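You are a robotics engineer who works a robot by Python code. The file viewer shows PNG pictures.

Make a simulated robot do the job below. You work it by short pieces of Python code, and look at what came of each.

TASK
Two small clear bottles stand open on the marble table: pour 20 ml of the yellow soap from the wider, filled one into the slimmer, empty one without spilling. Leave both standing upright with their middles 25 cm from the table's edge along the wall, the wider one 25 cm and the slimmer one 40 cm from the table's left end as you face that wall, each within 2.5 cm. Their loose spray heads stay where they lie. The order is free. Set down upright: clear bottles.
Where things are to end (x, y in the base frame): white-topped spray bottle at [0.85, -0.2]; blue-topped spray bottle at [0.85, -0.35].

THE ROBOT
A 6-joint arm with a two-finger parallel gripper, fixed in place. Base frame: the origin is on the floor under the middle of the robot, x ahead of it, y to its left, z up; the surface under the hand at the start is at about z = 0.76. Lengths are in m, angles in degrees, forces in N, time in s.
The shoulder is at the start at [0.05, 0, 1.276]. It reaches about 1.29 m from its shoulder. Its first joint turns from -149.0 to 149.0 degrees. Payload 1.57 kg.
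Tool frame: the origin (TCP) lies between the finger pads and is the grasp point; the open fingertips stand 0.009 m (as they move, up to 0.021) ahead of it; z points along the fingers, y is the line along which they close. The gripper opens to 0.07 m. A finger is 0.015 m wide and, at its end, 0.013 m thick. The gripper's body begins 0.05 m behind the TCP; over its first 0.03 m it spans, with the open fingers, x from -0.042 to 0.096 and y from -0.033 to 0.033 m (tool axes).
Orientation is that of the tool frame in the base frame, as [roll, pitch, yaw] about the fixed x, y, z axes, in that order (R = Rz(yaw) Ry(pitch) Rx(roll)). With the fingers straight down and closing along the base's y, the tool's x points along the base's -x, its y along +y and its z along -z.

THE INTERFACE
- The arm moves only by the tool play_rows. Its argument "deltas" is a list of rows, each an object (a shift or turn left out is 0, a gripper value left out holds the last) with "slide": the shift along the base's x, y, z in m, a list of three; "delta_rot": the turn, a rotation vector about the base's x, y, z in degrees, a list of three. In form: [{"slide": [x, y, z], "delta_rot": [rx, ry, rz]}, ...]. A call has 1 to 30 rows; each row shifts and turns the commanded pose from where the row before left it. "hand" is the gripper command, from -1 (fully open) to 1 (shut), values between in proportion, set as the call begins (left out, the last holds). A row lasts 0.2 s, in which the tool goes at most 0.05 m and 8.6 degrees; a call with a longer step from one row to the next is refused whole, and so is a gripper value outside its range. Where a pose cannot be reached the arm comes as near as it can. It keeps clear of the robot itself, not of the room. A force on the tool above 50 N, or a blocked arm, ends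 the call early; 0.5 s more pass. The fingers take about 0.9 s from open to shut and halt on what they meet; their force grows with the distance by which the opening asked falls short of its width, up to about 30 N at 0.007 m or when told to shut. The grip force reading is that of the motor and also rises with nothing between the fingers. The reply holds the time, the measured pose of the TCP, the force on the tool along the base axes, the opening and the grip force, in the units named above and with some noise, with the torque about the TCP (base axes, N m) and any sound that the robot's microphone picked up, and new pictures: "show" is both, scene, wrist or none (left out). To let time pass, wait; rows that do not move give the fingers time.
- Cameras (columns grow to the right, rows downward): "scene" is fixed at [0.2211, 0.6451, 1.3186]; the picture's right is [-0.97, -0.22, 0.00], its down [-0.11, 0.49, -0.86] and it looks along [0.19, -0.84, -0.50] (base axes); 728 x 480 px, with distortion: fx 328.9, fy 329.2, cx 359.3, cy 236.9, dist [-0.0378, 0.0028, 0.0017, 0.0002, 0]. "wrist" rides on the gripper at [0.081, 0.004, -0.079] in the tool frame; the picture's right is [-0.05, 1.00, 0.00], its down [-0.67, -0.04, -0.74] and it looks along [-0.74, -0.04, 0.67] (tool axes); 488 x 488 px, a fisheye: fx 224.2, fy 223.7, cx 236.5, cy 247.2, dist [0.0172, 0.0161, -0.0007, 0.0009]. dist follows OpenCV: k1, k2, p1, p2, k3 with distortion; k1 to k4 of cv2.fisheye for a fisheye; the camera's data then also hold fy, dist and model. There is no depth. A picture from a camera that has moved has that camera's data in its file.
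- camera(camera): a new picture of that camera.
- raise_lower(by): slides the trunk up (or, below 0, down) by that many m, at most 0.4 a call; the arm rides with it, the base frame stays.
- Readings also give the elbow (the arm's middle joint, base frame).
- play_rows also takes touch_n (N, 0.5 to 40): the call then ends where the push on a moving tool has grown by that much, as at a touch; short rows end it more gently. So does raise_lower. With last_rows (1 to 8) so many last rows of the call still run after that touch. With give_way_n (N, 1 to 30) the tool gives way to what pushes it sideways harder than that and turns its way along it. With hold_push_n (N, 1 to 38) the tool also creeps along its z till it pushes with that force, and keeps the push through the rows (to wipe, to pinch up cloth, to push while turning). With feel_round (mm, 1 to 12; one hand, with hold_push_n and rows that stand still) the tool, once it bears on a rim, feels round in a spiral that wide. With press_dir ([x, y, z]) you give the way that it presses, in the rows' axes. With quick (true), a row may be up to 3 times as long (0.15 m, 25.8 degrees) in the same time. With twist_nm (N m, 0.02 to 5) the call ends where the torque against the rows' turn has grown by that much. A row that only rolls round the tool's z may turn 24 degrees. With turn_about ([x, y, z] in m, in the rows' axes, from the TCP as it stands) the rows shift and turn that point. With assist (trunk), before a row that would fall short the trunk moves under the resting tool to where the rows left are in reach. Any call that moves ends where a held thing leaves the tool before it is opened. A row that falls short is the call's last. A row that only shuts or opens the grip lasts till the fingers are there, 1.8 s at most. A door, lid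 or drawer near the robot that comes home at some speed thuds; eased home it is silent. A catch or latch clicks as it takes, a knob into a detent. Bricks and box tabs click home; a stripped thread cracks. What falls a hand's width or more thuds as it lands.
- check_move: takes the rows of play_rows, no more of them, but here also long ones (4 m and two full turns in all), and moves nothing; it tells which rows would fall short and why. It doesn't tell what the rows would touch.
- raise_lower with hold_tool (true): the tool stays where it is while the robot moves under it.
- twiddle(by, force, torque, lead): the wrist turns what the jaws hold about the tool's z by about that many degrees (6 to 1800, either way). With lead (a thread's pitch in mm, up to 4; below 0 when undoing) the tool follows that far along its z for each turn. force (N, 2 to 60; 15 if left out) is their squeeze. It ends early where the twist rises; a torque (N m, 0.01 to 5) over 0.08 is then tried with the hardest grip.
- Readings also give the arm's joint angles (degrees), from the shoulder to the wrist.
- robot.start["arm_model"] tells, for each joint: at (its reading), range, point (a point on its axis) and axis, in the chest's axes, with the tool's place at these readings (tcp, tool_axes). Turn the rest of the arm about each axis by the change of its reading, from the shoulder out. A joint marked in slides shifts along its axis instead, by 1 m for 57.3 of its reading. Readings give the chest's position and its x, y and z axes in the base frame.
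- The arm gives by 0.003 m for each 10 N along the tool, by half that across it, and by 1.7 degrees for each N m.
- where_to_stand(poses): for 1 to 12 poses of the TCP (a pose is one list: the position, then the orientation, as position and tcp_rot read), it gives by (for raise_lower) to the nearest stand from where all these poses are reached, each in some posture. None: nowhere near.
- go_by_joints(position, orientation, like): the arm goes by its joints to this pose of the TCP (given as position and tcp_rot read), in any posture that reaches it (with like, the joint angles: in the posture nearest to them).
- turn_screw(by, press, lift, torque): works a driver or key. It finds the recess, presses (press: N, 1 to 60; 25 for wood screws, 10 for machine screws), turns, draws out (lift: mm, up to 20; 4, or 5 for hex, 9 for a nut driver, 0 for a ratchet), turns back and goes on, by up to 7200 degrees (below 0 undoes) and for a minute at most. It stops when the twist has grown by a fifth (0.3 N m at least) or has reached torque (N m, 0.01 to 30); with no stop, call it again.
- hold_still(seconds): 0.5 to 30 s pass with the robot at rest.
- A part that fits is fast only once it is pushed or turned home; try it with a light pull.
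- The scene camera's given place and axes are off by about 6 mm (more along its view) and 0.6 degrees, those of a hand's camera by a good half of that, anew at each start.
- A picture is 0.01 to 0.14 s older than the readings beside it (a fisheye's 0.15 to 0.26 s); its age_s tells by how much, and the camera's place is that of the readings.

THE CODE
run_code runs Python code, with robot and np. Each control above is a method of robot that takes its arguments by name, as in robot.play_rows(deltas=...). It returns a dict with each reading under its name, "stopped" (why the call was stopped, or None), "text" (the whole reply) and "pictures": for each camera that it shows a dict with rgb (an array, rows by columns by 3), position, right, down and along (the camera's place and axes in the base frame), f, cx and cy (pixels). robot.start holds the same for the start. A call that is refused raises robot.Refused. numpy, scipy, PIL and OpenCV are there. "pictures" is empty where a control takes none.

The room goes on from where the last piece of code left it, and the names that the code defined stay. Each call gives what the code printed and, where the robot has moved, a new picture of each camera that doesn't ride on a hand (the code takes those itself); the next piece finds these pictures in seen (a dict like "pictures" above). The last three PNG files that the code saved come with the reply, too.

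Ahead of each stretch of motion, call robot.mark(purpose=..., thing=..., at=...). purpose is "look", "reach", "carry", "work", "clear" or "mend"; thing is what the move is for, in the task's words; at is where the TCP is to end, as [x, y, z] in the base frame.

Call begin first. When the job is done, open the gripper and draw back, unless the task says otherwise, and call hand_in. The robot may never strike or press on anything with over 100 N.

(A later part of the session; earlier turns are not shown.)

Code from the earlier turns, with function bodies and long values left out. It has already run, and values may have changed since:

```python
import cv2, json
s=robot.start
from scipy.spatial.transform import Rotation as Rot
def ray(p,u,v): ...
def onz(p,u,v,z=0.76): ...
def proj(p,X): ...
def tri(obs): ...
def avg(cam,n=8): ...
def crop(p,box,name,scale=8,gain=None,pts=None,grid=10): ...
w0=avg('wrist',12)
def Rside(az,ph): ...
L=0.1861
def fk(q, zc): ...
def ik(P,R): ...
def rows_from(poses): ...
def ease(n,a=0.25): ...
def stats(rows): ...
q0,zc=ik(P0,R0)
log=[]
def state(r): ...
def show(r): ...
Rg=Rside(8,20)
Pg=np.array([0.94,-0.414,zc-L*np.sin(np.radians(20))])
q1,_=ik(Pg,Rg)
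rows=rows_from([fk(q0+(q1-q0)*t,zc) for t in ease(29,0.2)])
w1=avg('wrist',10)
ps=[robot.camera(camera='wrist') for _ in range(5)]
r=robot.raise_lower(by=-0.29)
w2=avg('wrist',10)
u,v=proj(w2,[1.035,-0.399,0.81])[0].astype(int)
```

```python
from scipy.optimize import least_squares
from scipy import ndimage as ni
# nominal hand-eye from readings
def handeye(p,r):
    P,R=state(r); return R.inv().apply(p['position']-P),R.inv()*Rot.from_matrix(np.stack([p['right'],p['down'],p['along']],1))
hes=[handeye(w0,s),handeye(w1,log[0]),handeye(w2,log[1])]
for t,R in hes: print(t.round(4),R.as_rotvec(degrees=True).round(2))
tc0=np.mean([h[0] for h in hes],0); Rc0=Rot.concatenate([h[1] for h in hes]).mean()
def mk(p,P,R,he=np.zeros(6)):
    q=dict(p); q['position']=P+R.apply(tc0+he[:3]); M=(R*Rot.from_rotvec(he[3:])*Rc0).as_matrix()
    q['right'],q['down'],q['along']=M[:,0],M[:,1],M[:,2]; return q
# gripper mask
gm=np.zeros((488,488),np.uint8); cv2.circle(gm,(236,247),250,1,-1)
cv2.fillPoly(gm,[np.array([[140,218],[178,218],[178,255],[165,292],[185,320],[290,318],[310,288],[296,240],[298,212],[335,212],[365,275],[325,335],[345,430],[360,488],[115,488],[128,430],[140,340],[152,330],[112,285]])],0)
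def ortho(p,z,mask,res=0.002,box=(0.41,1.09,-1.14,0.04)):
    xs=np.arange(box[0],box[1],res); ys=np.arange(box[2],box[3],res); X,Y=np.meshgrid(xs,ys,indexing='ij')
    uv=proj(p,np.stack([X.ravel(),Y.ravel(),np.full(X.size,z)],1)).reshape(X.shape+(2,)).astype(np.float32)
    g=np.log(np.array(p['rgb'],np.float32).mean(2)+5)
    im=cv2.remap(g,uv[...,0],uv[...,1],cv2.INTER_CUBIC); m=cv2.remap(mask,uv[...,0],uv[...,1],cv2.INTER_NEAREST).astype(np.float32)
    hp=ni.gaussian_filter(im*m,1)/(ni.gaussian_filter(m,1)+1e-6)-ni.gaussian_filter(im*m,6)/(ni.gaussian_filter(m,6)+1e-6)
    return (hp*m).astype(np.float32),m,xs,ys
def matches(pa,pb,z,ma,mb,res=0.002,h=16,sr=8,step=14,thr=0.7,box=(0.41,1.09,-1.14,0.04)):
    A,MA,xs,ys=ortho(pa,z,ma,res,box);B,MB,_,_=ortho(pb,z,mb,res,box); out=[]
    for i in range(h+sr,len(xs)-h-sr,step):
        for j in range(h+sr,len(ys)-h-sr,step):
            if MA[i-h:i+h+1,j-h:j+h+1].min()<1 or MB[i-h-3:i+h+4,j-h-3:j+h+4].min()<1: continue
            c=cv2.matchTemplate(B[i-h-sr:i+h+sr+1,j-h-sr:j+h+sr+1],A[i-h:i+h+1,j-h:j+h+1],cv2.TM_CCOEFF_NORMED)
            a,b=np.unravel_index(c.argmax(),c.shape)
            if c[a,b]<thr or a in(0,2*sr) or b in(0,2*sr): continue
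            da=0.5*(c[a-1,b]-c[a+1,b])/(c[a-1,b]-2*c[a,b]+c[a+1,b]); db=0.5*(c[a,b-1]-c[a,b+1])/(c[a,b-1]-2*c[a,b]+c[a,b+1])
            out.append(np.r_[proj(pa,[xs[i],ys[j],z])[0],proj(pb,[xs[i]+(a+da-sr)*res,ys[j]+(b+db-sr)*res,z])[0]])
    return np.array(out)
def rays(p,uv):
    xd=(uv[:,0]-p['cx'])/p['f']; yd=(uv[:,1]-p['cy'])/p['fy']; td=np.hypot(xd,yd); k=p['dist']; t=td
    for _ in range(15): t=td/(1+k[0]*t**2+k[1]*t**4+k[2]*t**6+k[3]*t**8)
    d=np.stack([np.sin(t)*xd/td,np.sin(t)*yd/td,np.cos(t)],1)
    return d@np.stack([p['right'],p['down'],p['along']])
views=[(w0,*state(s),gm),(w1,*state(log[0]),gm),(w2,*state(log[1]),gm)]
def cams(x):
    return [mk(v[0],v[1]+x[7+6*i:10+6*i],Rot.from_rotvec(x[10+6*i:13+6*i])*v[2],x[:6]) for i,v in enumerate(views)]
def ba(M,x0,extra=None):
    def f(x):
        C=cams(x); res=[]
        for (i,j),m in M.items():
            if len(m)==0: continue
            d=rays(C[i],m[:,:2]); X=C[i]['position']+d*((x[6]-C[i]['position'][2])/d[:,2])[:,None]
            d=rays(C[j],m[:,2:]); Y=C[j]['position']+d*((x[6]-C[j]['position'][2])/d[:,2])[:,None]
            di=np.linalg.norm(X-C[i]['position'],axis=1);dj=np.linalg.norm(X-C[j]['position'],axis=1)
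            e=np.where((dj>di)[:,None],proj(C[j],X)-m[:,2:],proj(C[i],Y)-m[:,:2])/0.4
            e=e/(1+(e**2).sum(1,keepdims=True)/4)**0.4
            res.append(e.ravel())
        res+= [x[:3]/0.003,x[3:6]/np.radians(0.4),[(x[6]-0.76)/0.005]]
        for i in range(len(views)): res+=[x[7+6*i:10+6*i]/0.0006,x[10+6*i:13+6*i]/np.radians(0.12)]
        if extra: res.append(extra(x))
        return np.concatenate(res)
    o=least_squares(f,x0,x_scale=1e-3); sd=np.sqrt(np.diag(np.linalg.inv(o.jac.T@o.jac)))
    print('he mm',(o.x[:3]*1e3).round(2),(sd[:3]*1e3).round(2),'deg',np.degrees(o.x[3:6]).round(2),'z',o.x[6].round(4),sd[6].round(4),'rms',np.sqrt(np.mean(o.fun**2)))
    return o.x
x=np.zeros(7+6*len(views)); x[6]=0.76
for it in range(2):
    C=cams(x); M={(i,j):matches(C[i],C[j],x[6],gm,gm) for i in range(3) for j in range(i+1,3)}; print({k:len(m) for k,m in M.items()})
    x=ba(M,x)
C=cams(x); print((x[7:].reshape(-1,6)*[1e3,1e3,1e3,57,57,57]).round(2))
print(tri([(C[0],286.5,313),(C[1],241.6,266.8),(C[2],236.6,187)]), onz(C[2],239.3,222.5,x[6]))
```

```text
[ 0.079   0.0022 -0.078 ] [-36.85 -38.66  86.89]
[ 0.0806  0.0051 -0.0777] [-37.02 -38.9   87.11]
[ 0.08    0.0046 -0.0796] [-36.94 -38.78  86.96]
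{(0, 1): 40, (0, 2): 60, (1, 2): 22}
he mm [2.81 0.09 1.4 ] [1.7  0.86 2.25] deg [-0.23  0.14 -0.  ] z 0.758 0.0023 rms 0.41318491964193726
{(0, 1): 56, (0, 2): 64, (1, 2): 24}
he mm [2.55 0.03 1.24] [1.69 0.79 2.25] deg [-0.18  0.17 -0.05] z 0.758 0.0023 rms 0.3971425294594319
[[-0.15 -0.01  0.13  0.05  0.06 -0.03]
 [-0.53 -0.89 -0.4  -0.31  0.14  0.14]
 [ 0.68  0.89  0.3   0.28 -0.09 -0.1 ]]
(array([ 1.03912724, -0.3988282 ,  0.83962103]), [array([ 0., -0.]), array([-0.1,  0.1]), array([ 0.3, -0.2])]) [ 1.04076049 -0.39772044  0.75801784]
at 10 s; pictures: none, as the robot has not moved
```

```python
for p in (w0,w1,w2): print(p['position'],p['right'],p['down'],p['along'])
am=s['arm_model']; Pm=np.array(am['tcp'])+[0,0,1.2755]; Rm=Rot.from_matrix(np.array(am['tool_axes']).T)
print(Rm.inv().apply(w0['position']-Pm), (Rm.inv()*Rot.from_matrix(np.stack([w0['right'],w0['down'],w0['along']],1))).as_matrix().T.round(4))
```

```text
[ 0.3243 -0.5379  1.1693] [ 5.190e-02  9.987e-01 -7.000e-04] [ 0.6666 -0.0341  0.7446] [ 0.7436 -0.0391 -0.6675]
[ 0.8952 -0.4269  1.3146] [ 0.1197 -0.9914 -0.0525] [-0.9234 -0.0918 -0.3727] [ 0.3646  0.0931 -0.9265]
[ 0.8934 -0.4262  1.0247] [ 0.12   -0.9916 -0.0489] [-0.9232 -0.0934 -0.373 ] [ 0.3652  0.0898 -0.9265]
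[ 0.07869983  0.00349596 -0.07970035] [[-5.190e-02  9.987e-01  6.000e-04]
 [-6.666e-01 -3.420e-02 -7.446e-01]
 [-7.436e-01 -3.910e-02  6.675e-01]]
at 10 s; pictures: none, as the robot has not moved
```

```python
r=robot.raise_lower(by=-0.12); show(r)
w3=avg('wrist',10)
crop(w3,(0,0,488,488),'w.png',2,gain=1.5,grid=40)
u,v=proj(w3,[1.039,-0.399,0.805])[0].astype(int)
crop(w3,(u-40,v-60,u+40,v+60),'w2.png',9,grid=10)
```

```text
t: 11.7
position: [0.939, -0.414, 0.8007]
tcp_rot: [-179.9, -70.1, 7.9]
wrist_force: [-0.2, -0.3, 0.1]
moment: [0.0, 0.03, 0.01]
gripper_width: 0.0697
finger_force: 0.1
joint angles: [31.5, 0.0, 10.3, 10.3, 60.3, -43.4, 112.5]
elbow: [0.6814, -0.3829, 0.8655]
trunk travel left (down, up): [-0.361, 0.609]
chest position: [0.0001, -0.0007, 0.8647]
chest axes: [[1.0, 0.0, -0.0002], [0.0, 1.0, 0.0], [0.0002, 0.0, 1.0]]
at 12 s; pictures: scene, w.png, w2.png
```

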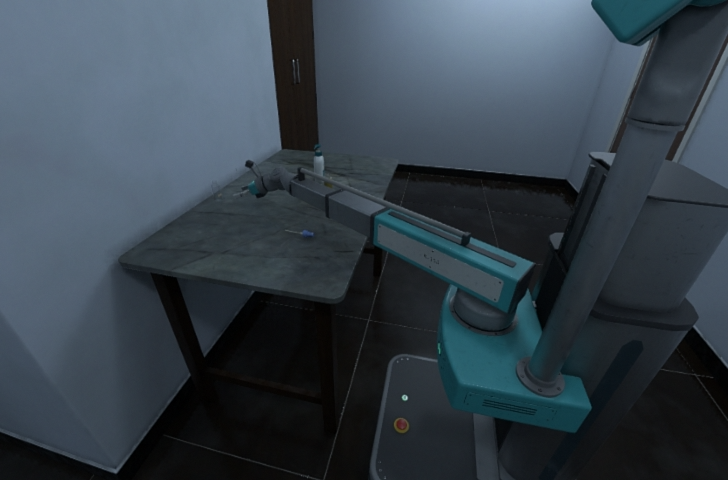

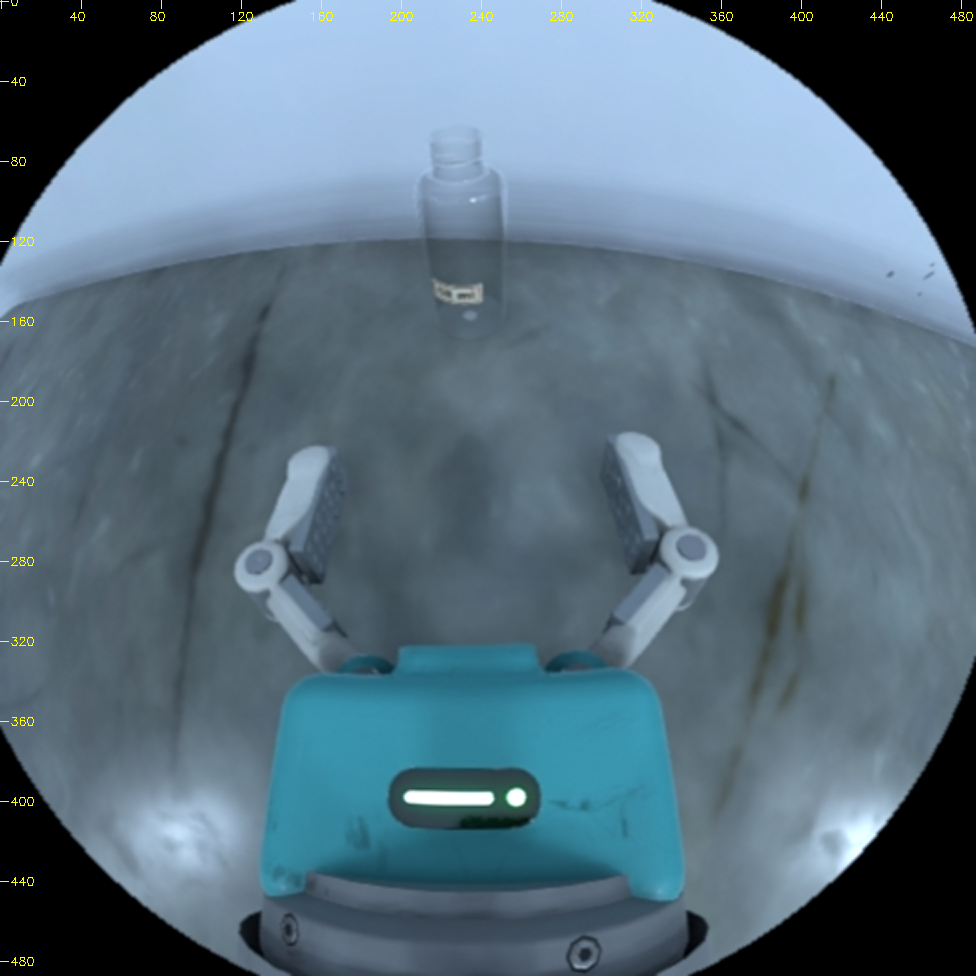

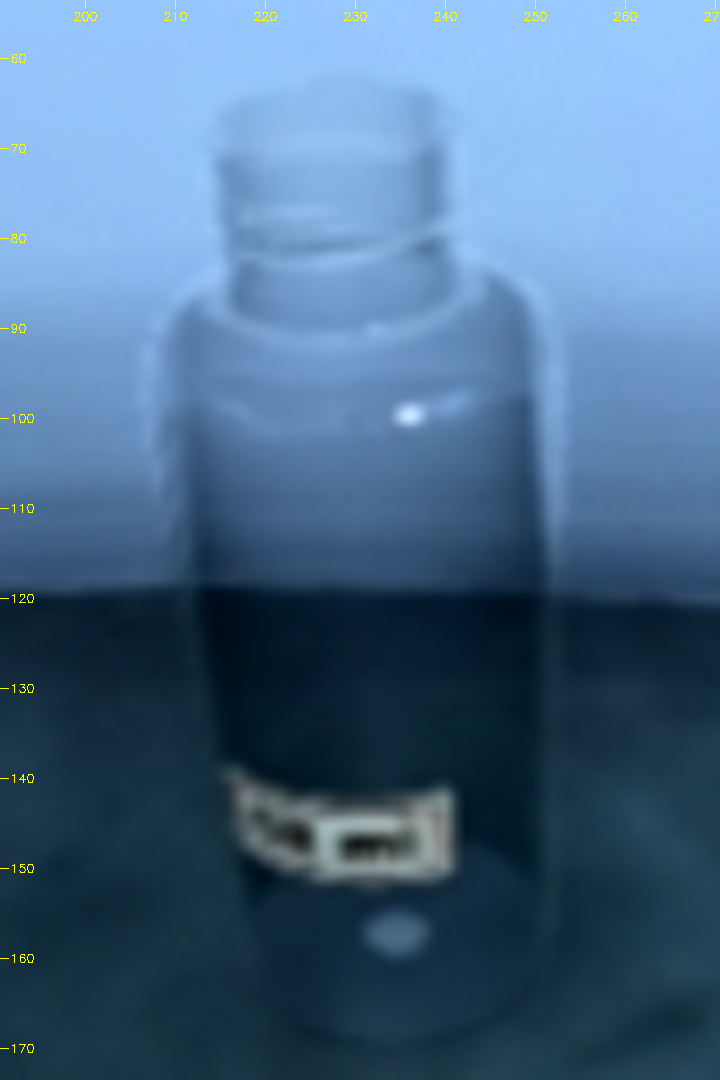

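```python
ZC0=1.2755; sp=np.sin(np.radians(20))
Pq=np.array([0.9396,-0.4147,ZC0-L*sp]); Rq=Rot.from_euler('xyz',[-179.9,-70.1,7.9],degrees=True)
views=[(w0,Pm,Rm,gm),(w1,Pq,Rq,gm),(w2,Pq-[0,0,.29],Rq,gm),(w3,Pq-[0,0,.41],Rq,gm)]
x=np.r_[x[:7],np.zeros(24)]
for it in range(2):
    C=cams(x); M={(i,j):matches(C[i],C[j],x[6],gm,gm) for i in range(4) for j in range(i+1,4)}
    M[(2,3)]=matches(C[2],C[3],x[6],gm,gm,res=0.0012,box=(0.7,1.09,-0.8,-0.05))
    print({k:len(m) for k,m in M.items()})
    x=ba(M,x)
C=cams(x); print((x[7:].reshape(-1,6)*[1e3,1e3,1e3,57,57,57]).round(2))
print(tri([(C[0],286.5,313),(C[1],241.6,266.8),(C[2],236.6,187),(C[3],227,66.5)]), onz(C[2],239.3,222.5,x[6]),onz(C[3],234.6,157.8,x[6]))
print(tri([(C[1],241.9,275.3),(C[2],239.5,221.5),(C[3],234.6,157.3)]))
def circ(c,rad,axis=(0,0,1),n=60):
    a=np.array(axis,float);a/=np.linalg.norm(a); u=np.cross(a,[0.3,0.9,0.1]);u/=np.linalg.norm(u);v=np.cross(a,u);t=np.linspace(0,2*np.pi,n,endpoint=False)
    return np.array(c)+rad*(np.outer(np.cos(t),u)+np.outer(np.sin(t),v))
print('tcp px',proj(C[3],views[3][1]), proj(C[3],views[3][1]+Rq.apply([[0.0075,0.035,0.009],[0.0075,-0.035,0.009],[-0.0075,0.035,0.009],[-0.0075,-0.035,0.009]])))
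```

```text
{(0, 1): 51, (0, 2): 64, (0, 3): 11, (1, 2): 26, (1, 3): 6, (2, 3): 113}
he mm [1.17 0.93 0.64] [1.65 0.72 2.24] deg [-0.02  0.11  0.  ] z 0.759 0.0022 rms 0.37700193333258536
{(0, 1): 53, (0, 2): 65, (0, 3): 10, (1, 2): 23, (1, 3): 9, (2, 3): 112}
he mm [1.   0.81 0.52] [1.65 0.72 2.24] deg [-0.03  0.13 -0.  ] z 0.7589 0.0022 rms 0.39317380528543155
[[-0.14  0.01  0.16  0.04  0.02 -0.03]
 [-0.52 -1.2  -0.74 -0.36  0.1   0.24]
 [ 0.27  0.32  1.47  0.19 -0.06 -0.1 ]
 [ 0.4   0.87 -0.87  0.16 -0.04 -0.09]]
(array([ 1.03473442, -0.3999283 ,  0.84304671]), [array([0.1, 0.6]), array([-0.1,  0.3]), array([ 0.2, -0.8]), array([0.5, 3.7])]) [ 1.03771366 -0.39866419  0.75890881] [ 1.03774851 -0.39905212  0.75890881]
(array([ 1.03833583, -0.39883204,  0.75934564]), [array([ 0.1, -0.1]), array([-0. ,  0.5]), array([-0.2, -0.3])])
tcp px [[236.61128808 239.94441609]] [[304.20814839 214.61261144]
 [168.81728322 220.54451431]
 [300.08805239 235.2945855 ]
 [175.71363961 240.31971335]]
at 12 s; pictures: none, as the robot has not moved
```

```python
S=np.array([1.0378,-0.399]); zt=x[6]
def onaxis(p,u,v,xy):
    d=ray(p,u,v); t=(np.array(xy)-p['position'][:2])@d[:2]/(d[:2]@d[:2]); X=p['position']+t*d
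    return round(X[2],4), round(float(np.cross(np.r_[d[:2],0]/np.linalg.norm(d[:2]),np.r_[X[:2]-xy,0])[2]),4)
for uv in [(227,66.5),(214.5,69),(240,67),(208,93),(252.5,91),(211,120),(252.5,120),(217,155),(251.5,155),(229,85)]: print(uv,onaxis(C[3],*uv,S))
mod=np.vstack([circ([*S,zt],.015),circ([*S,zt+.066],.015),circ([*S,zt+.087],.008)])
for i,b,n in((3,(190,50,270,175),'a.png'),(2,(210,165,265,240),'b.png')):
    crop(C[i],b,n,8 if i==3 else 12,pts=proj(C[i],mod))
```

```text
(227, 66.5) (np.float64(0.8443), -0.0003)
(214.5, 69) (np.float64(0.8436), 0.0075)
(240, 67) (np.float64(0.8435), -0.0083)
(208, 93) (np.float64(0.8267), 0.0139)
(252.5, 91) (np.float64(0.8256), -0.0159)
(211, 120) (np.float64(0.8035), 0.0149)
(252.5, 120) (np.float64(0.8004), -0.0158)
(217, 155) (np.float64(0.7658), 0.0149)
(251.5, 155) (np.float64(0.7624), -0.015)
(229, 85) (np.float64(0.8306), -0.0005)
at 12 s; pictures: a.png, b.png
```

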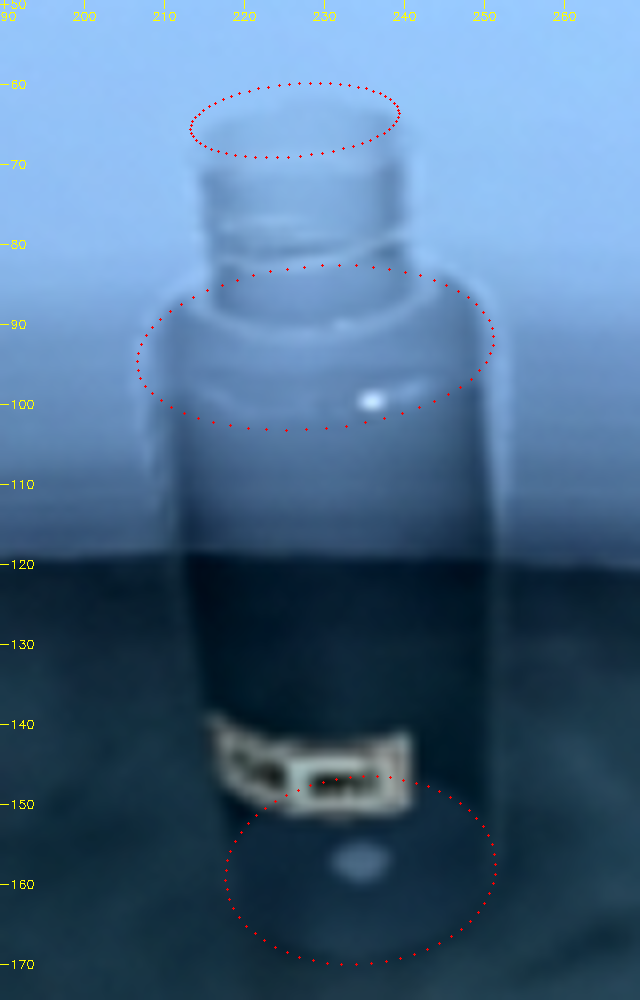

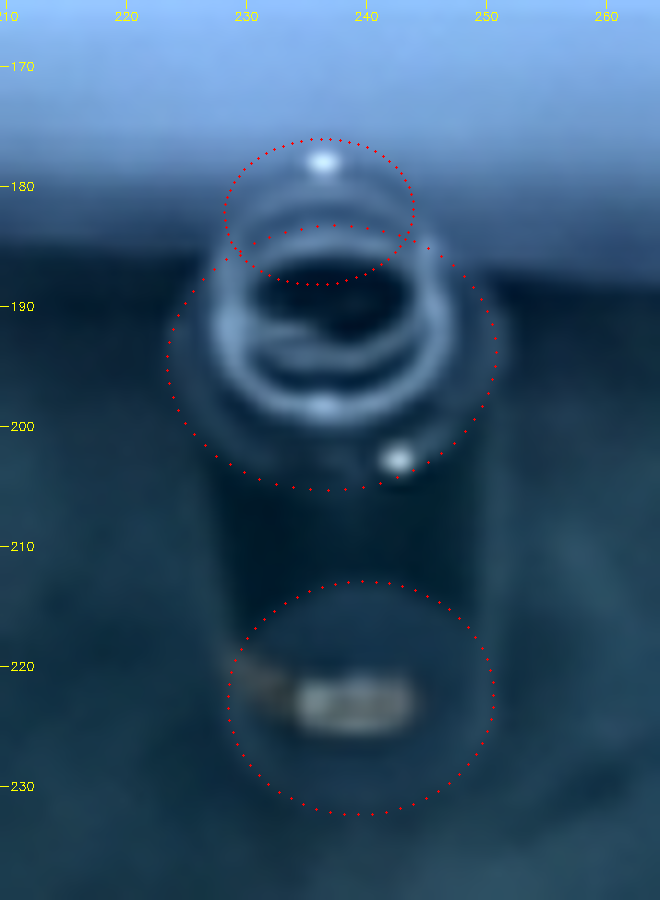

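```python
S=np.array([1.0378,-0.3994])
Pc=Pq-[0,0,.41]; Rc=Rg
def line(P0,R0,P1,R1,n,a=0.35):
    d=(R1*R0.inv()).as_rotvec()
    return [(P0+(P1-P0)*t,Rot.from_rotvec(d*t)*R0) for t in ease(n,a)]
def hand(w): return 1-2*w/0.07
P1=np.r_[S,Pc[2]]
robot.mark(purpose='reach',thing='slimmer, empty clear bottle',at=[float(v) for v in P1])
r=robot.play_rows(deltas=rows_from(line(Pc,Rc,P1,Rc,8))); show(r); Pc=P1
w4=avg('wrist',10)
c4=mk(w4,Pc,Rq,x[:6])
mod=np.vstack([circ([*S,zt],.015),circ([*S,zt+.066],.015),circ([*S,zt+.085],.008)])
crop(c4,(130,120,350,340),'a.png',4,pts=proj(c4,mod),grid=20)
```

```text
t: 13.6
position: [1.0381, -0.3982, 0.8017]
tcp_rot: [-180.0, -70.2, 7.9]
wrist_force: [0.1, -0.4, 0.4]
moment: [0.03, 0.01, 0.0]
gripper_width: 0.0697
finger_force: 0.1
joint angles: [27.4, 0.0, 12.6, 12.6, 58.2, -39.8, 115.5]
elbow: [0.7774, -0.3769, 0.8682]
joints allow a turn about the tool's z of: [50.0, -280.0]
trunk travel left (down, up): [-0.361, 0.609]
chest position: [0.0001, -0.0007, 0.8647]
chest axes: [[1.0, 0.0, -0.0002], [0.0, 1.0, 0.0], [0.0002, 0.0, 1.0]]
at 14 s; pictures: scene, a.png
```

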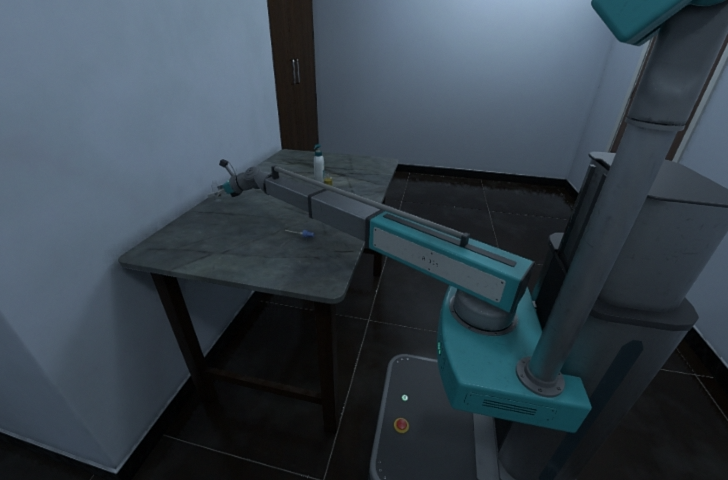

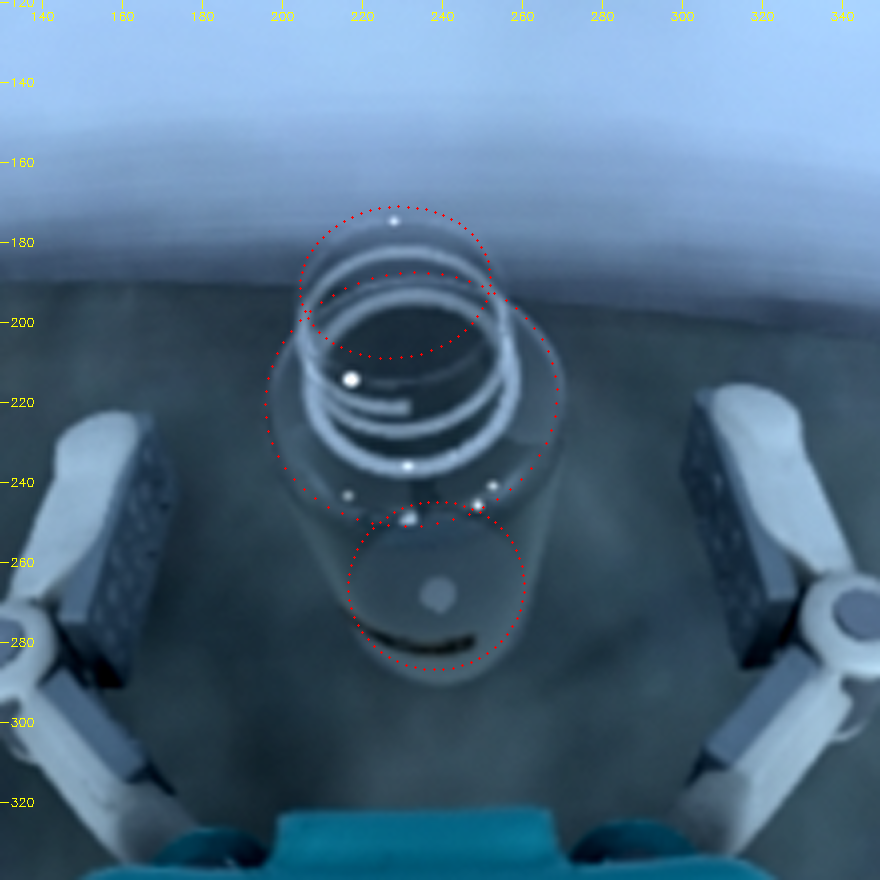

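```python
r=robot.play_rows(deltas=[{}],hand=hand(0.026)); show(r)
w5=avg('wrist',10)
c5=mk(w5,Pc,Rq,x[:6])
crop(c5,(160,150,310,310),'a.png',6,grid=10)
```

```text
t: 15.1
position: [1.0383, -0.3983, 0.8019]
tcp_rot: [-179.9, -70.3, 7.8]
wrist_force: [0.5, 0.5, 0.9]
mean force: [0.23, -0.25, 0.16]
moment: [0.01, -0.02, 0.02]
gripper_width: 0.0291
finger_force: 11.4
joint angles: [27.4, 0.0, 12.6, 12.6, 58.2, -39.8, 115.5]
elbow: [0.7774, -0.3769, 0.8682]
joints allow a turn about the tool's z of: [50.0, -280.0]
trunk travel left (down, up): [-0.361, 0.609]
chest position: [-0.0, -0.0007, 0.8647]
chest axes: [[1.0, 0.0, 0.0], [0.0, 1.0, 0.0], [0.0, 0.0, 1.0]]
at 15 s; pictures: scene, a.png
```

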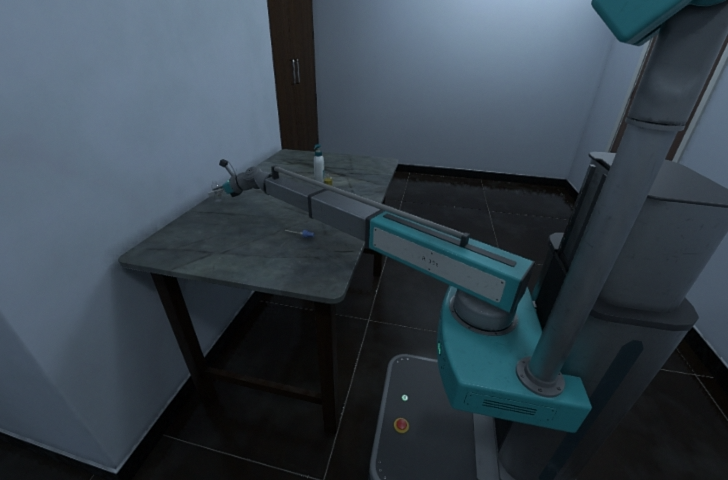

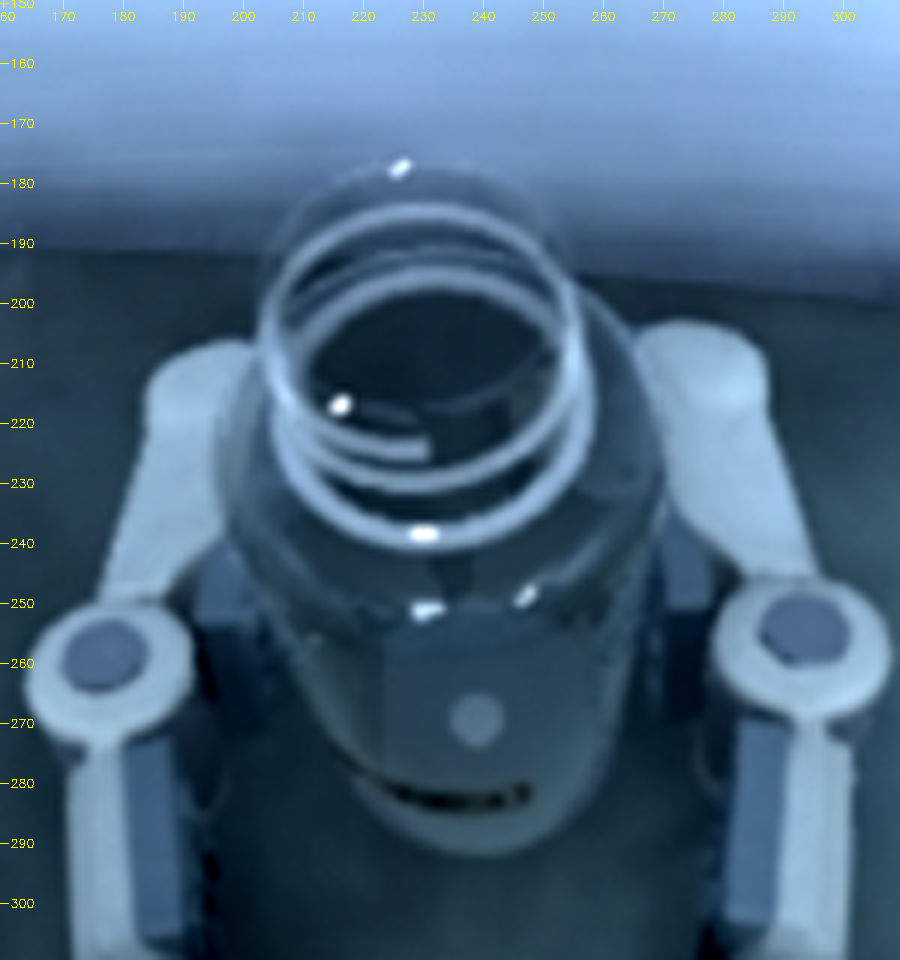

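```python
P1=np.array([0.851,-0.35,Pc[2]])
robot.mark(purpose='carry',thing='slimmer, empty clear bottle',at=[float(v) for v in P1])
r=robot.raise_lower(by=0.02); show(r)
r=robot.play_rows(deltas=rows_from(line(Pc,Rc,P1,Rc,10))); show(r); Pc=P1
w6=avg('wrist',6)
r=robot.raise_lower(by=-0.02,touch_n=4); show(r)
w7=avg('wrist',10)
crop(w6,(160,150,310,310),'a.png',5,grid=10)
crop(w7,(160,150,310,310),'b.png',5,grid=10)
```

```text
t: 16.0
position: [1.0388, -0.3987, 0.8227]
tcp_rot: [-180.0, -70.2, 7.9]
wrist_force: [0.2, -0.2, 0.8]
moment: [-0.01, -0.04, 0.01]
gripper_width: 0.0291
finger_force: 11.1
joint angles: [27.4, 0.0, 12.6, 12.6, 58.1, -39.8, 115.6]
elbow: [0.7755, -0.378, 0.8863]
trunk travel left (down, up): [-0.381, 0.589]
chest position: [0.0003, 0.0005, 0.8863]
chest axes: [[1.0, 0.0, -0.0002], [0.0, 1.0, 0.0], [0.0002, 0.0, 1.0]]
t: 18.5
position: [0.8522, -0.3484, 0.8224]
tcp_rot: [179.8, -70.4, 7.8]
wrist_force: [-0.1, -0.6, 0.3]
moment: [0.0, 0.02, 0.0]
gripper_width: 0.0291
finger_force: 11.6
joint angles: [30.7, 0.0, 7.2, 7.2, 60.2, -42.5, 112.9]
elbow: [0.5919, -0.3208, 0.8861]
joints allow a turn about the tool's z of: [60.0, -280.0]
trunk travel left (down, up): [-0.381, 0.589]
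chest position: [0.0003, 0.0005, 0.8858]
chest axes: [[1.0, 0.0, -0.0002], [0.0, 1.0, 0.0], [0.0002, 0.0, 1.0]]
t: 20.2
position: [0.8524, -0.3486, 0.8039]
tcp_rot: [179.8, -69.9, 7.9]
wrist_force: [0.4, -0.3, -1.3]
moment: [0.0, 0.0, -0.02]
gripper_width: 0.0287
finger_force: 10.1
joint angles: [30.7, 0.0, 7.2, 7.2, 59.7, -42.6, 113.2]
elbow: [0.5913, -0.3235, 0.8658]
trunk travel left (down, up): [-0.361, 0.609]
chest position: [-0.0004, -0.0009, 0.8668]
chest axes: [[1.0, 0.0, -0.0001], [0.0, 1.0, 0.0], [0.0001, 0.0, 1.0]]
at 20 s; pictures: scene, a.png, b.png
```

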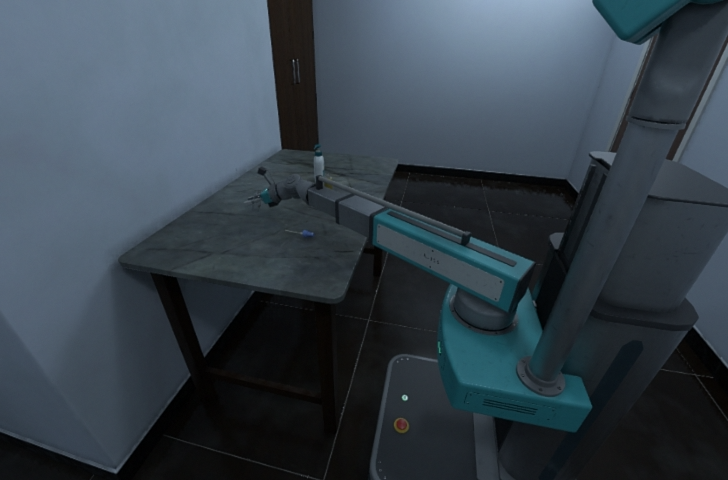

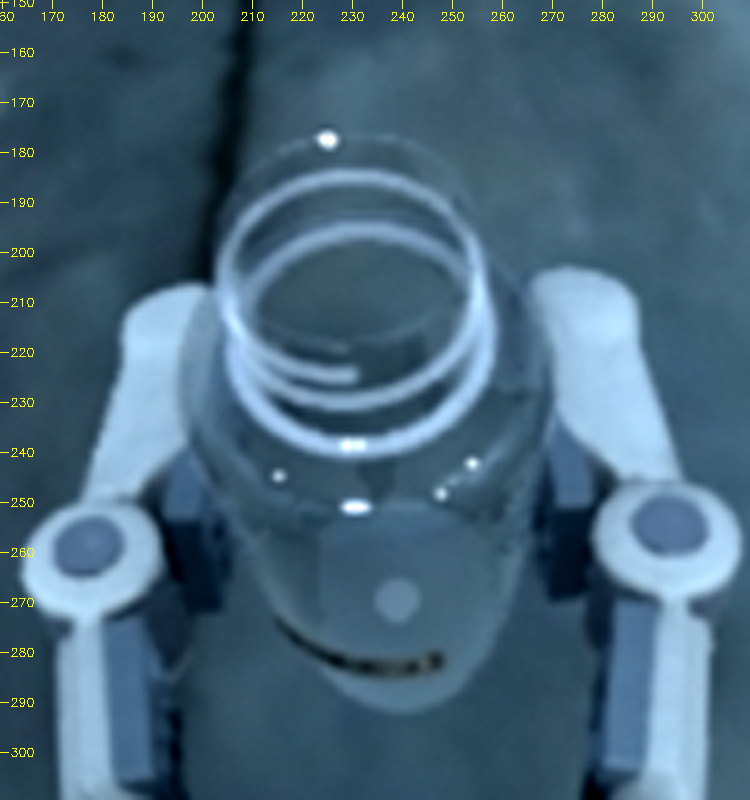

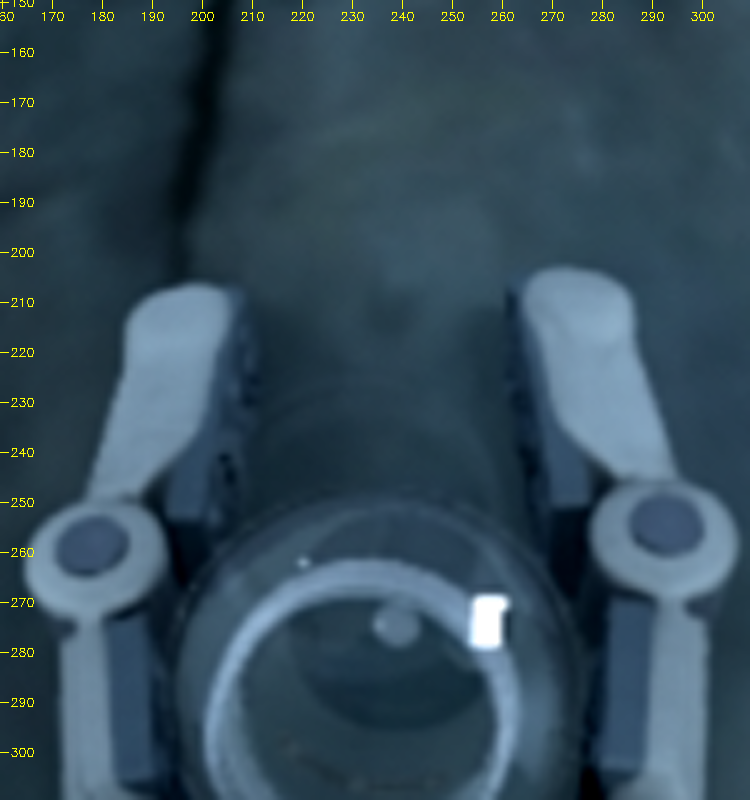

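```python
w7=avg('wrist',10)
crop(w7,(0,0,488,488),'a.png',2,gain=1.6,grid=40)
crop(w7,(150,190,330,390),'b.png',5,gain=2.0,grid=10)
sc=avg('scene',10); crop(sc,(225,160,305,225),'c.png',12,grid=10)
```

```text
at 20 s; pictures: a.png, b.png, c.png
```

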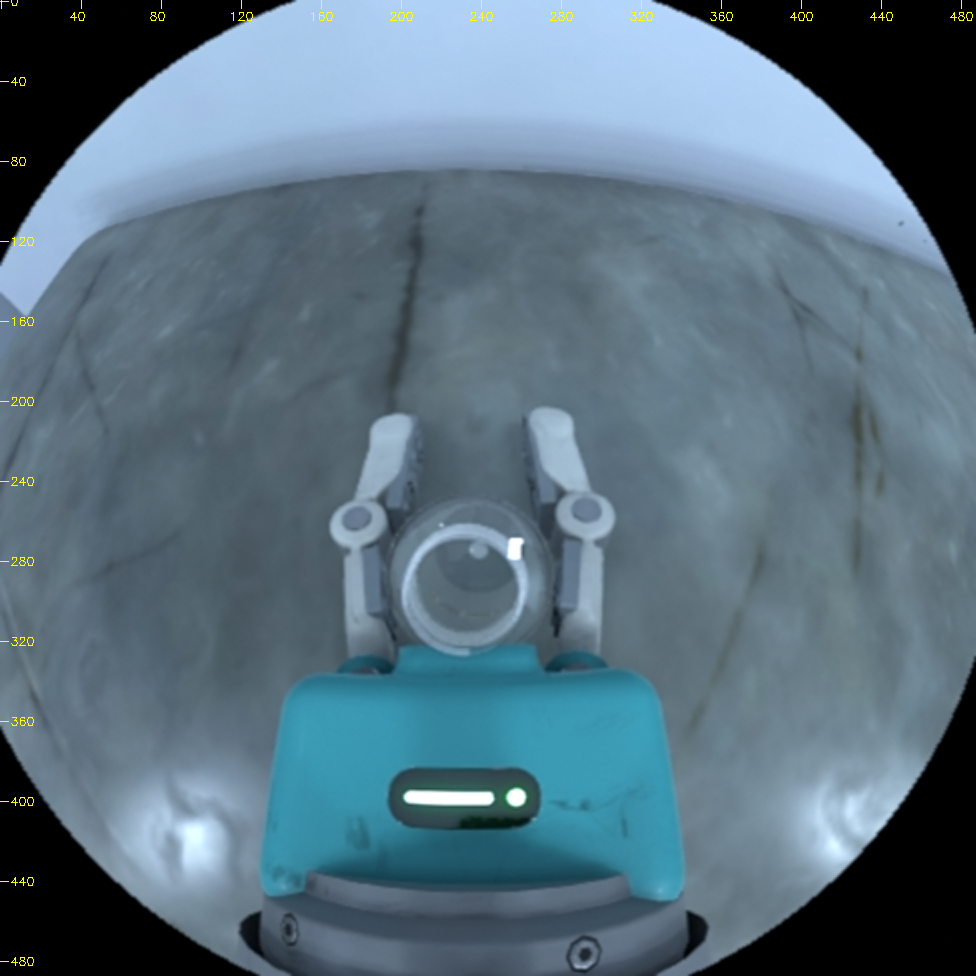

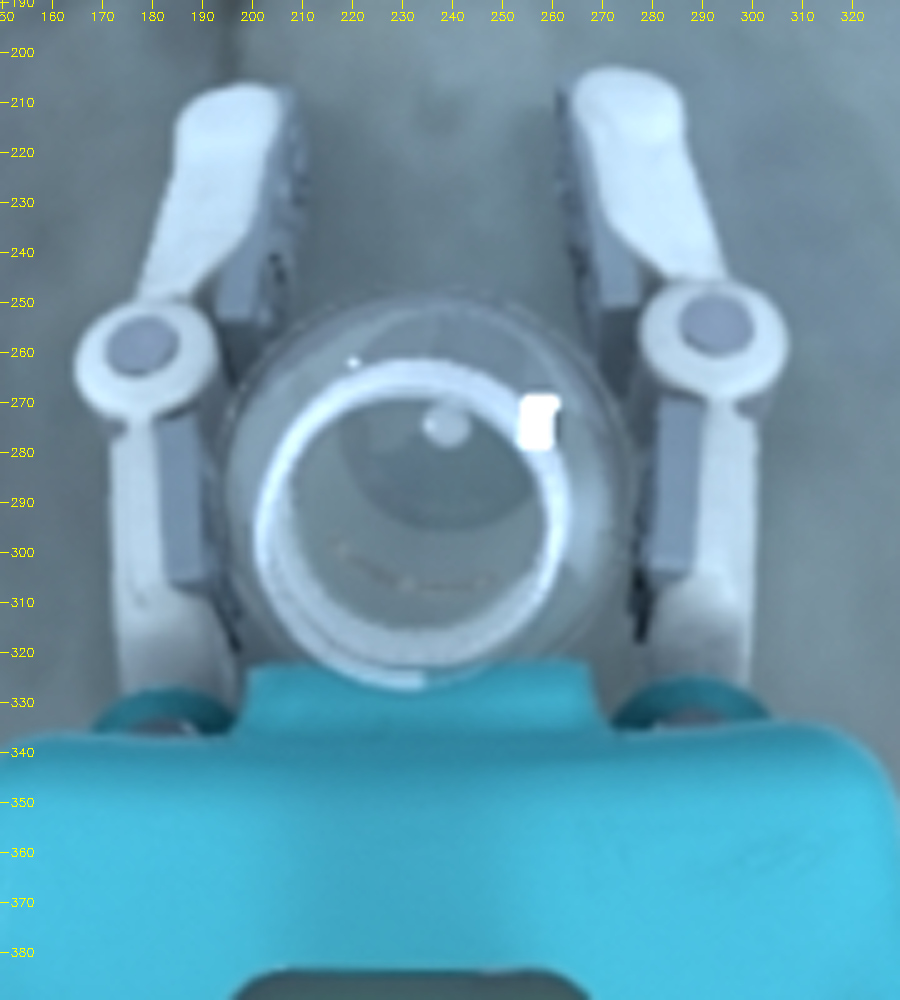

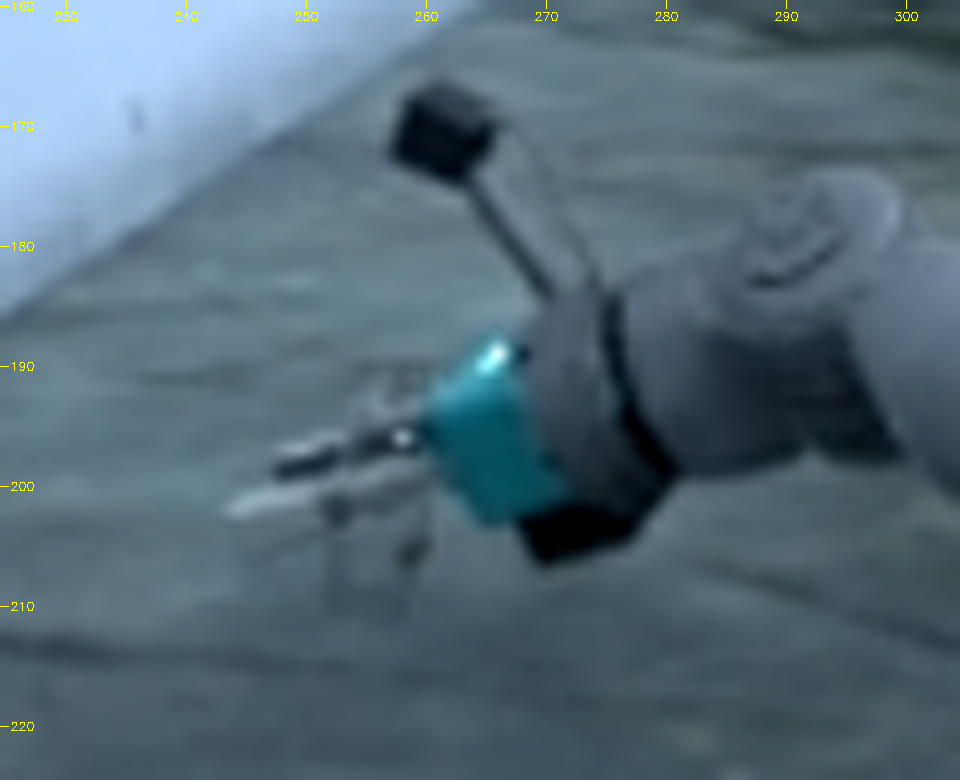

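```python
# work in a level frame at the TCP: x forward, z up
Rl=Rside(0,19.9); O=np.zeros(3)
k6=mk(w6,O,Rl,x[:6]); k7=mk(w7,O,Rl,x[:6])
def ridge(p,c,r0,dr=4,angs=None,sign=1):
    g=ni.gaussian_filter(np.array(p['rgb']).mean(2),0.6); pts=[]
    for a in (angs if angs is not None else range(0,360,10)):
        rr=np.arange(-dr,dr+.01,0.1); d=np.array([np.cos(np.radians(a)),np.sin(np.radians(a))])
        q=np.array(c)+d*np.array(r0)+np.outer(rr,d)
        v=ni.map_coordinates(g,[q[:,1],q[:,0]],order=3)
        if sign==0: v=np.abs(np.gradient(v))
        else: v=v*sign
        k=v.argmax()
        if 0<k<len(rr)-1: pts.append(q[k])
    return np.array(pts)
col6=ridge(k6,(232,217.5),(24.5,21.5),2.5,list(range(20,161,10))+list(range(230,311,10)))
col7=ridge(k7,(232,291.5),(28,27.5),4,list(range(180,320,10))+list(range(0,150,10)))
crop(k6,(180,165,290,300),'a.png',7,pts=col6); crop(k7,(180,230,290,340),'b.png',8,pts=col7)
def circ_res(p,uv,c,a,rad):
    d=rays(p,np.atleast_2d(uv)); t=((c-p['position'])@a)/(d@a); X=p['position']+d*t[:,None]; return np.linalg.norm(X-c,axis=1)-rad
zb=zt-0.802+0.001
B6=onz(k6,238.8,269.5,zb); print('base6',B6)
o=least_squares(lambda v:circ_res(k6,col6,np.array([v[0],v[1],zb+0.071]),np.array([0,0,1.]),v[2])*1e3,[0,0,0.009],x_scale=1e-3); print('collar6',o.x,np.std(o.fun)); rc=o.x[2]
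def f(v):
    a=np.array([v[3],v[4],1.]);a/=np.linalg.norm(a)
    return np.r_[circ_res(k7,col7,v[:3]+0.071*a,a,rc)*3e3,(proj(k7,v[:3])[0]-[239,274.7])*3]
o=least_squares(f,[0,0,zb,-0.3,0],x_scale=1e-3); print(o.x,np.degrees(np.arctan(o.x[3:])),np.std(o.fun))
```

```text
base6 [-0.00318468 -0.00016021 -0.04209119]
collar6 [-0.00295427 -0.00014326  0.00957191] 0.048649015446657964
[-0.02713466 -0.00259692  0.03338746 -0.13032784 -0.04489599] [-7.42538292 -2.57062468] 8.949563493017851e-15
at 20 s; pictures: a.png, b.png
```

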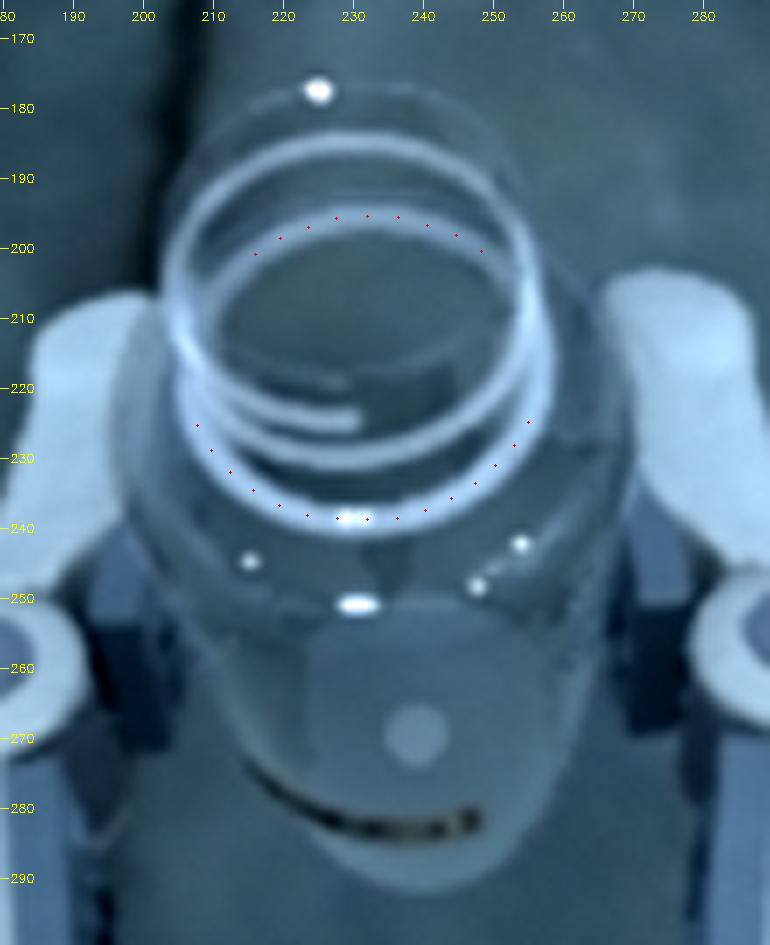

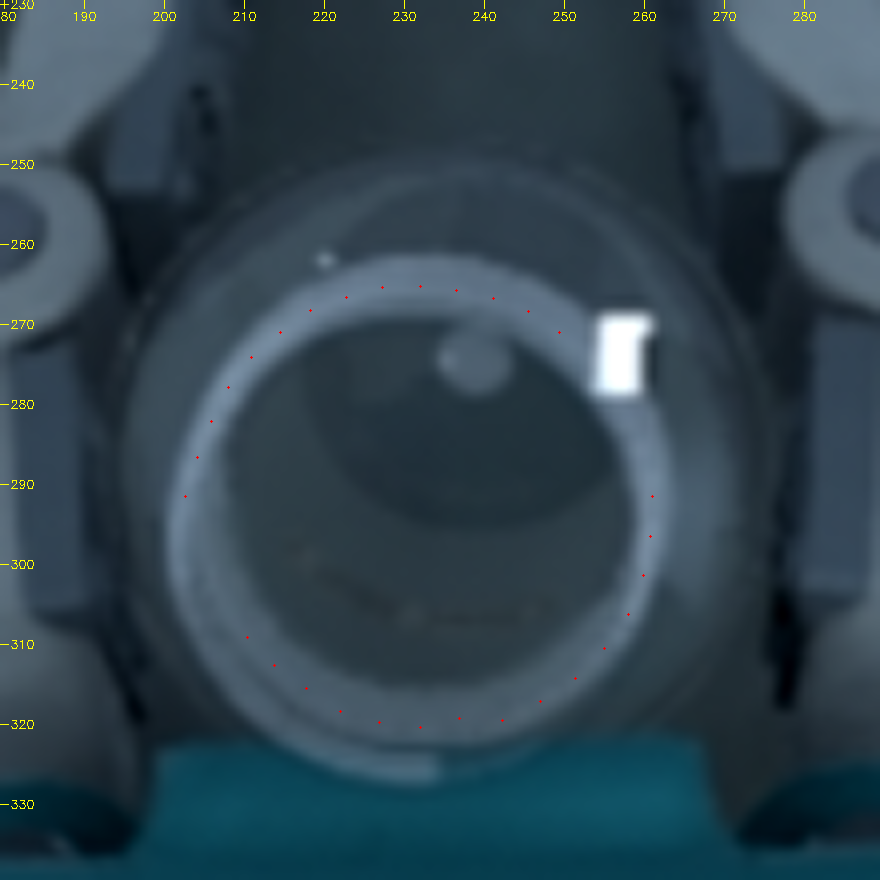

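```python
def circ_px(p,uv,c,a,rad):
    d=rays(p,np.atleast_2d(np.array(uv,float))); t=((c-p['position'])@a)/(d@a); X=p['position']+d*t[:,None]; return (np.linalg.norm(X-c,axis=1)-rad)/np.abs(t)*224
sh7=[(192.8,288),(275.8,286),(235,247.3)]
def f(v):
    a=np.array([v[3],v[4],1.]);a/=np.linalg.norm(a)
    return np.r_[circ_px(k7,col7,v[:3]+0.071*a,a,rc)*.5,circ_px(k7,sh7,v[:3]+0.064*a,a,0.0152)*2,(proj(k7,v[:3])[0]-[239,274.7])*3,(v[2]-zb)/0.01]
o=least_squares(f,[-0.006,0,zb,-0.3,0],x_scale=[1e-3]*3+[.02]*2); print(o.x,np.degrees(np.arctan(o.x[3:])),np.std(o.fun))
v=o.x;a=np.array([v[3],v[4],1.]);a/=np.linalg.norm(a)
crop(k7,(170,200,310,340),'b.png',7,pts=proj(k7,np.vstack([circ(v[:3],.0145,a),circ(v[:3]+.064*a,.0152,a),circ(v[:3]+.084*a,.0082,a)])))
# pad geometry in tool frame
kt=mk(w7,O,Rot.identity(),x[:6])
for n,uv,yy in [('tipL top',(207.5,207),-.0145),('rearL top',(199.5,253.5),-.0145),('tipR top',(261.5,206),.0145),('rearR top',(270,250.5),.0145),('rearL bot',(203,271),-.0145),('rearR bot',(269,269),.0145)]:
    d=ray(kt,*uv); xx=0.0075 if 'top' in n else -0.0075; print(n,(kt['position']+d*(xx-kt['position'][0])/d[0]).round(4))
for h in (0.03,0.04,0.05,0.06): print(h,Rl.inv().apply(v[:3]+h*a).round(4))
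```

```text
[-0.00801607 -0.00037379 -0.03751891 -0.36255889  0.00190354] [-19.92856291   0.10906462] 0.36445078194939867
tipL top [ 0.0075 -0.0146  0.0183]
rearL top [ 0.0075 -0.0152 -0.0147]
tipR top [0.0075 0.0145 0.0171]
rearR top [ 0.0075  0.0156 -0.0145]
rearL bot [-0.0075 -0.0163 -0.0133]
rearR bot [-0.0075  0.0162 -0.0134]
0.03 [-0.015   0.0003 -0.014 ]
0.04 [-0.0073  0.0003 -0.0204]
0.05 [ 0.0004  0.0003 -0.0268]
0.06 [ 0.0081  0.0003 -0.0332]
at 20 s; pictures: b.png
```

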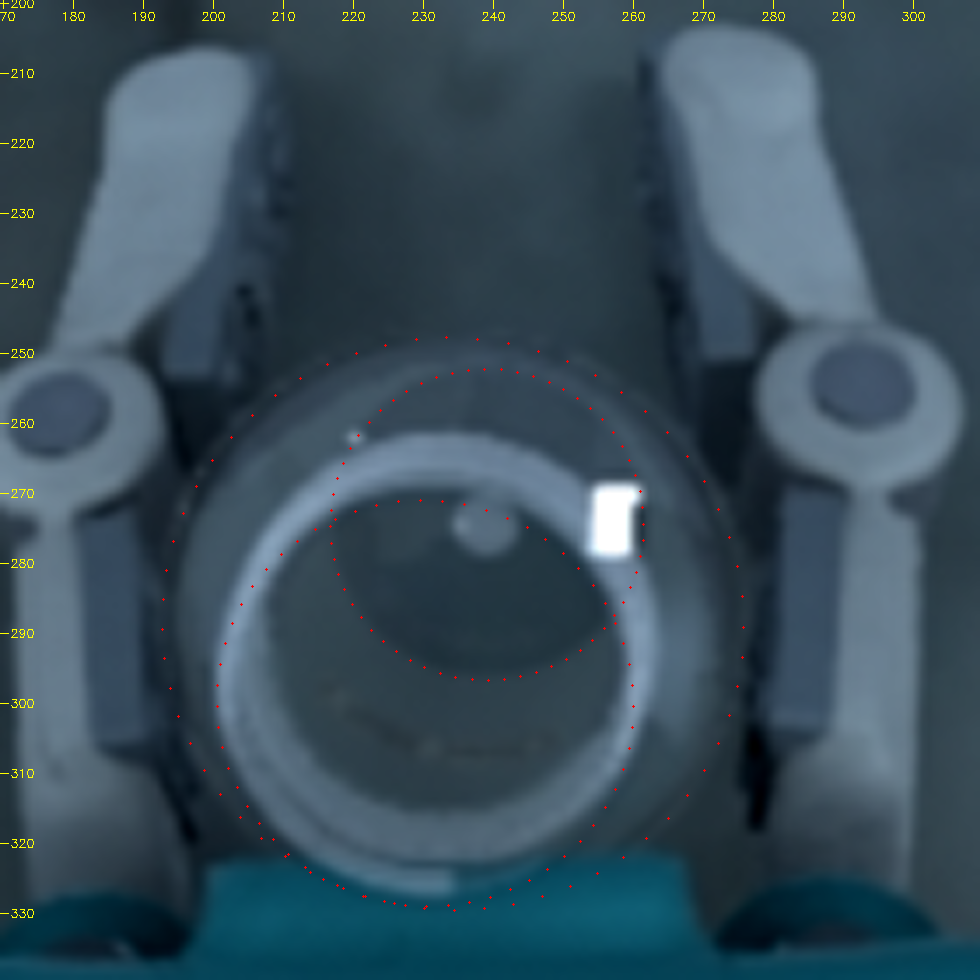

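```python
robot.mark(purpose='mend',thing='slimmer, empty clear bottle',at=[float(v) for v in Pc])
r=robot.play_rows(deltas=[{}],hand=hand(0.0345)); show(r)
w8=avg('wrist',10)
crop(w8,(150,160,330,350),'b.png',5,gain=2.0,grid=10)
```

```text
t: 21.2
position: [0.8515, -0.3497, 0.802]
tcp_rot: [-179.9, -70.3, 7.8]
wrist_force: [1.0, -0.3, 0.5]
mean force: [1.37, 0.02, 4.6]
moment: [-0.02, -0.05, 0.0]
gripper_width: 0.0346
finger_force: 0.0
joint angles: [30.7, 0.0, 7.2, 7.2, 60.1, -42.6, 113.0]
elbow: [0.5926, -0.3205, 0.8679]
joints allow a turn about the tool's z of: [60.0, -280.0]
trunk travel left (down, up): [-0.361, 0.609]
chest position: [-0.0001, 0.0017, 0.865]
chest axes: [[1.0, 0.0, -0.0001], [0.0, 1.0, 0.0], [0.0001, 0.0, 1.0]]
at 21 s; pictures: scene, b.png
```

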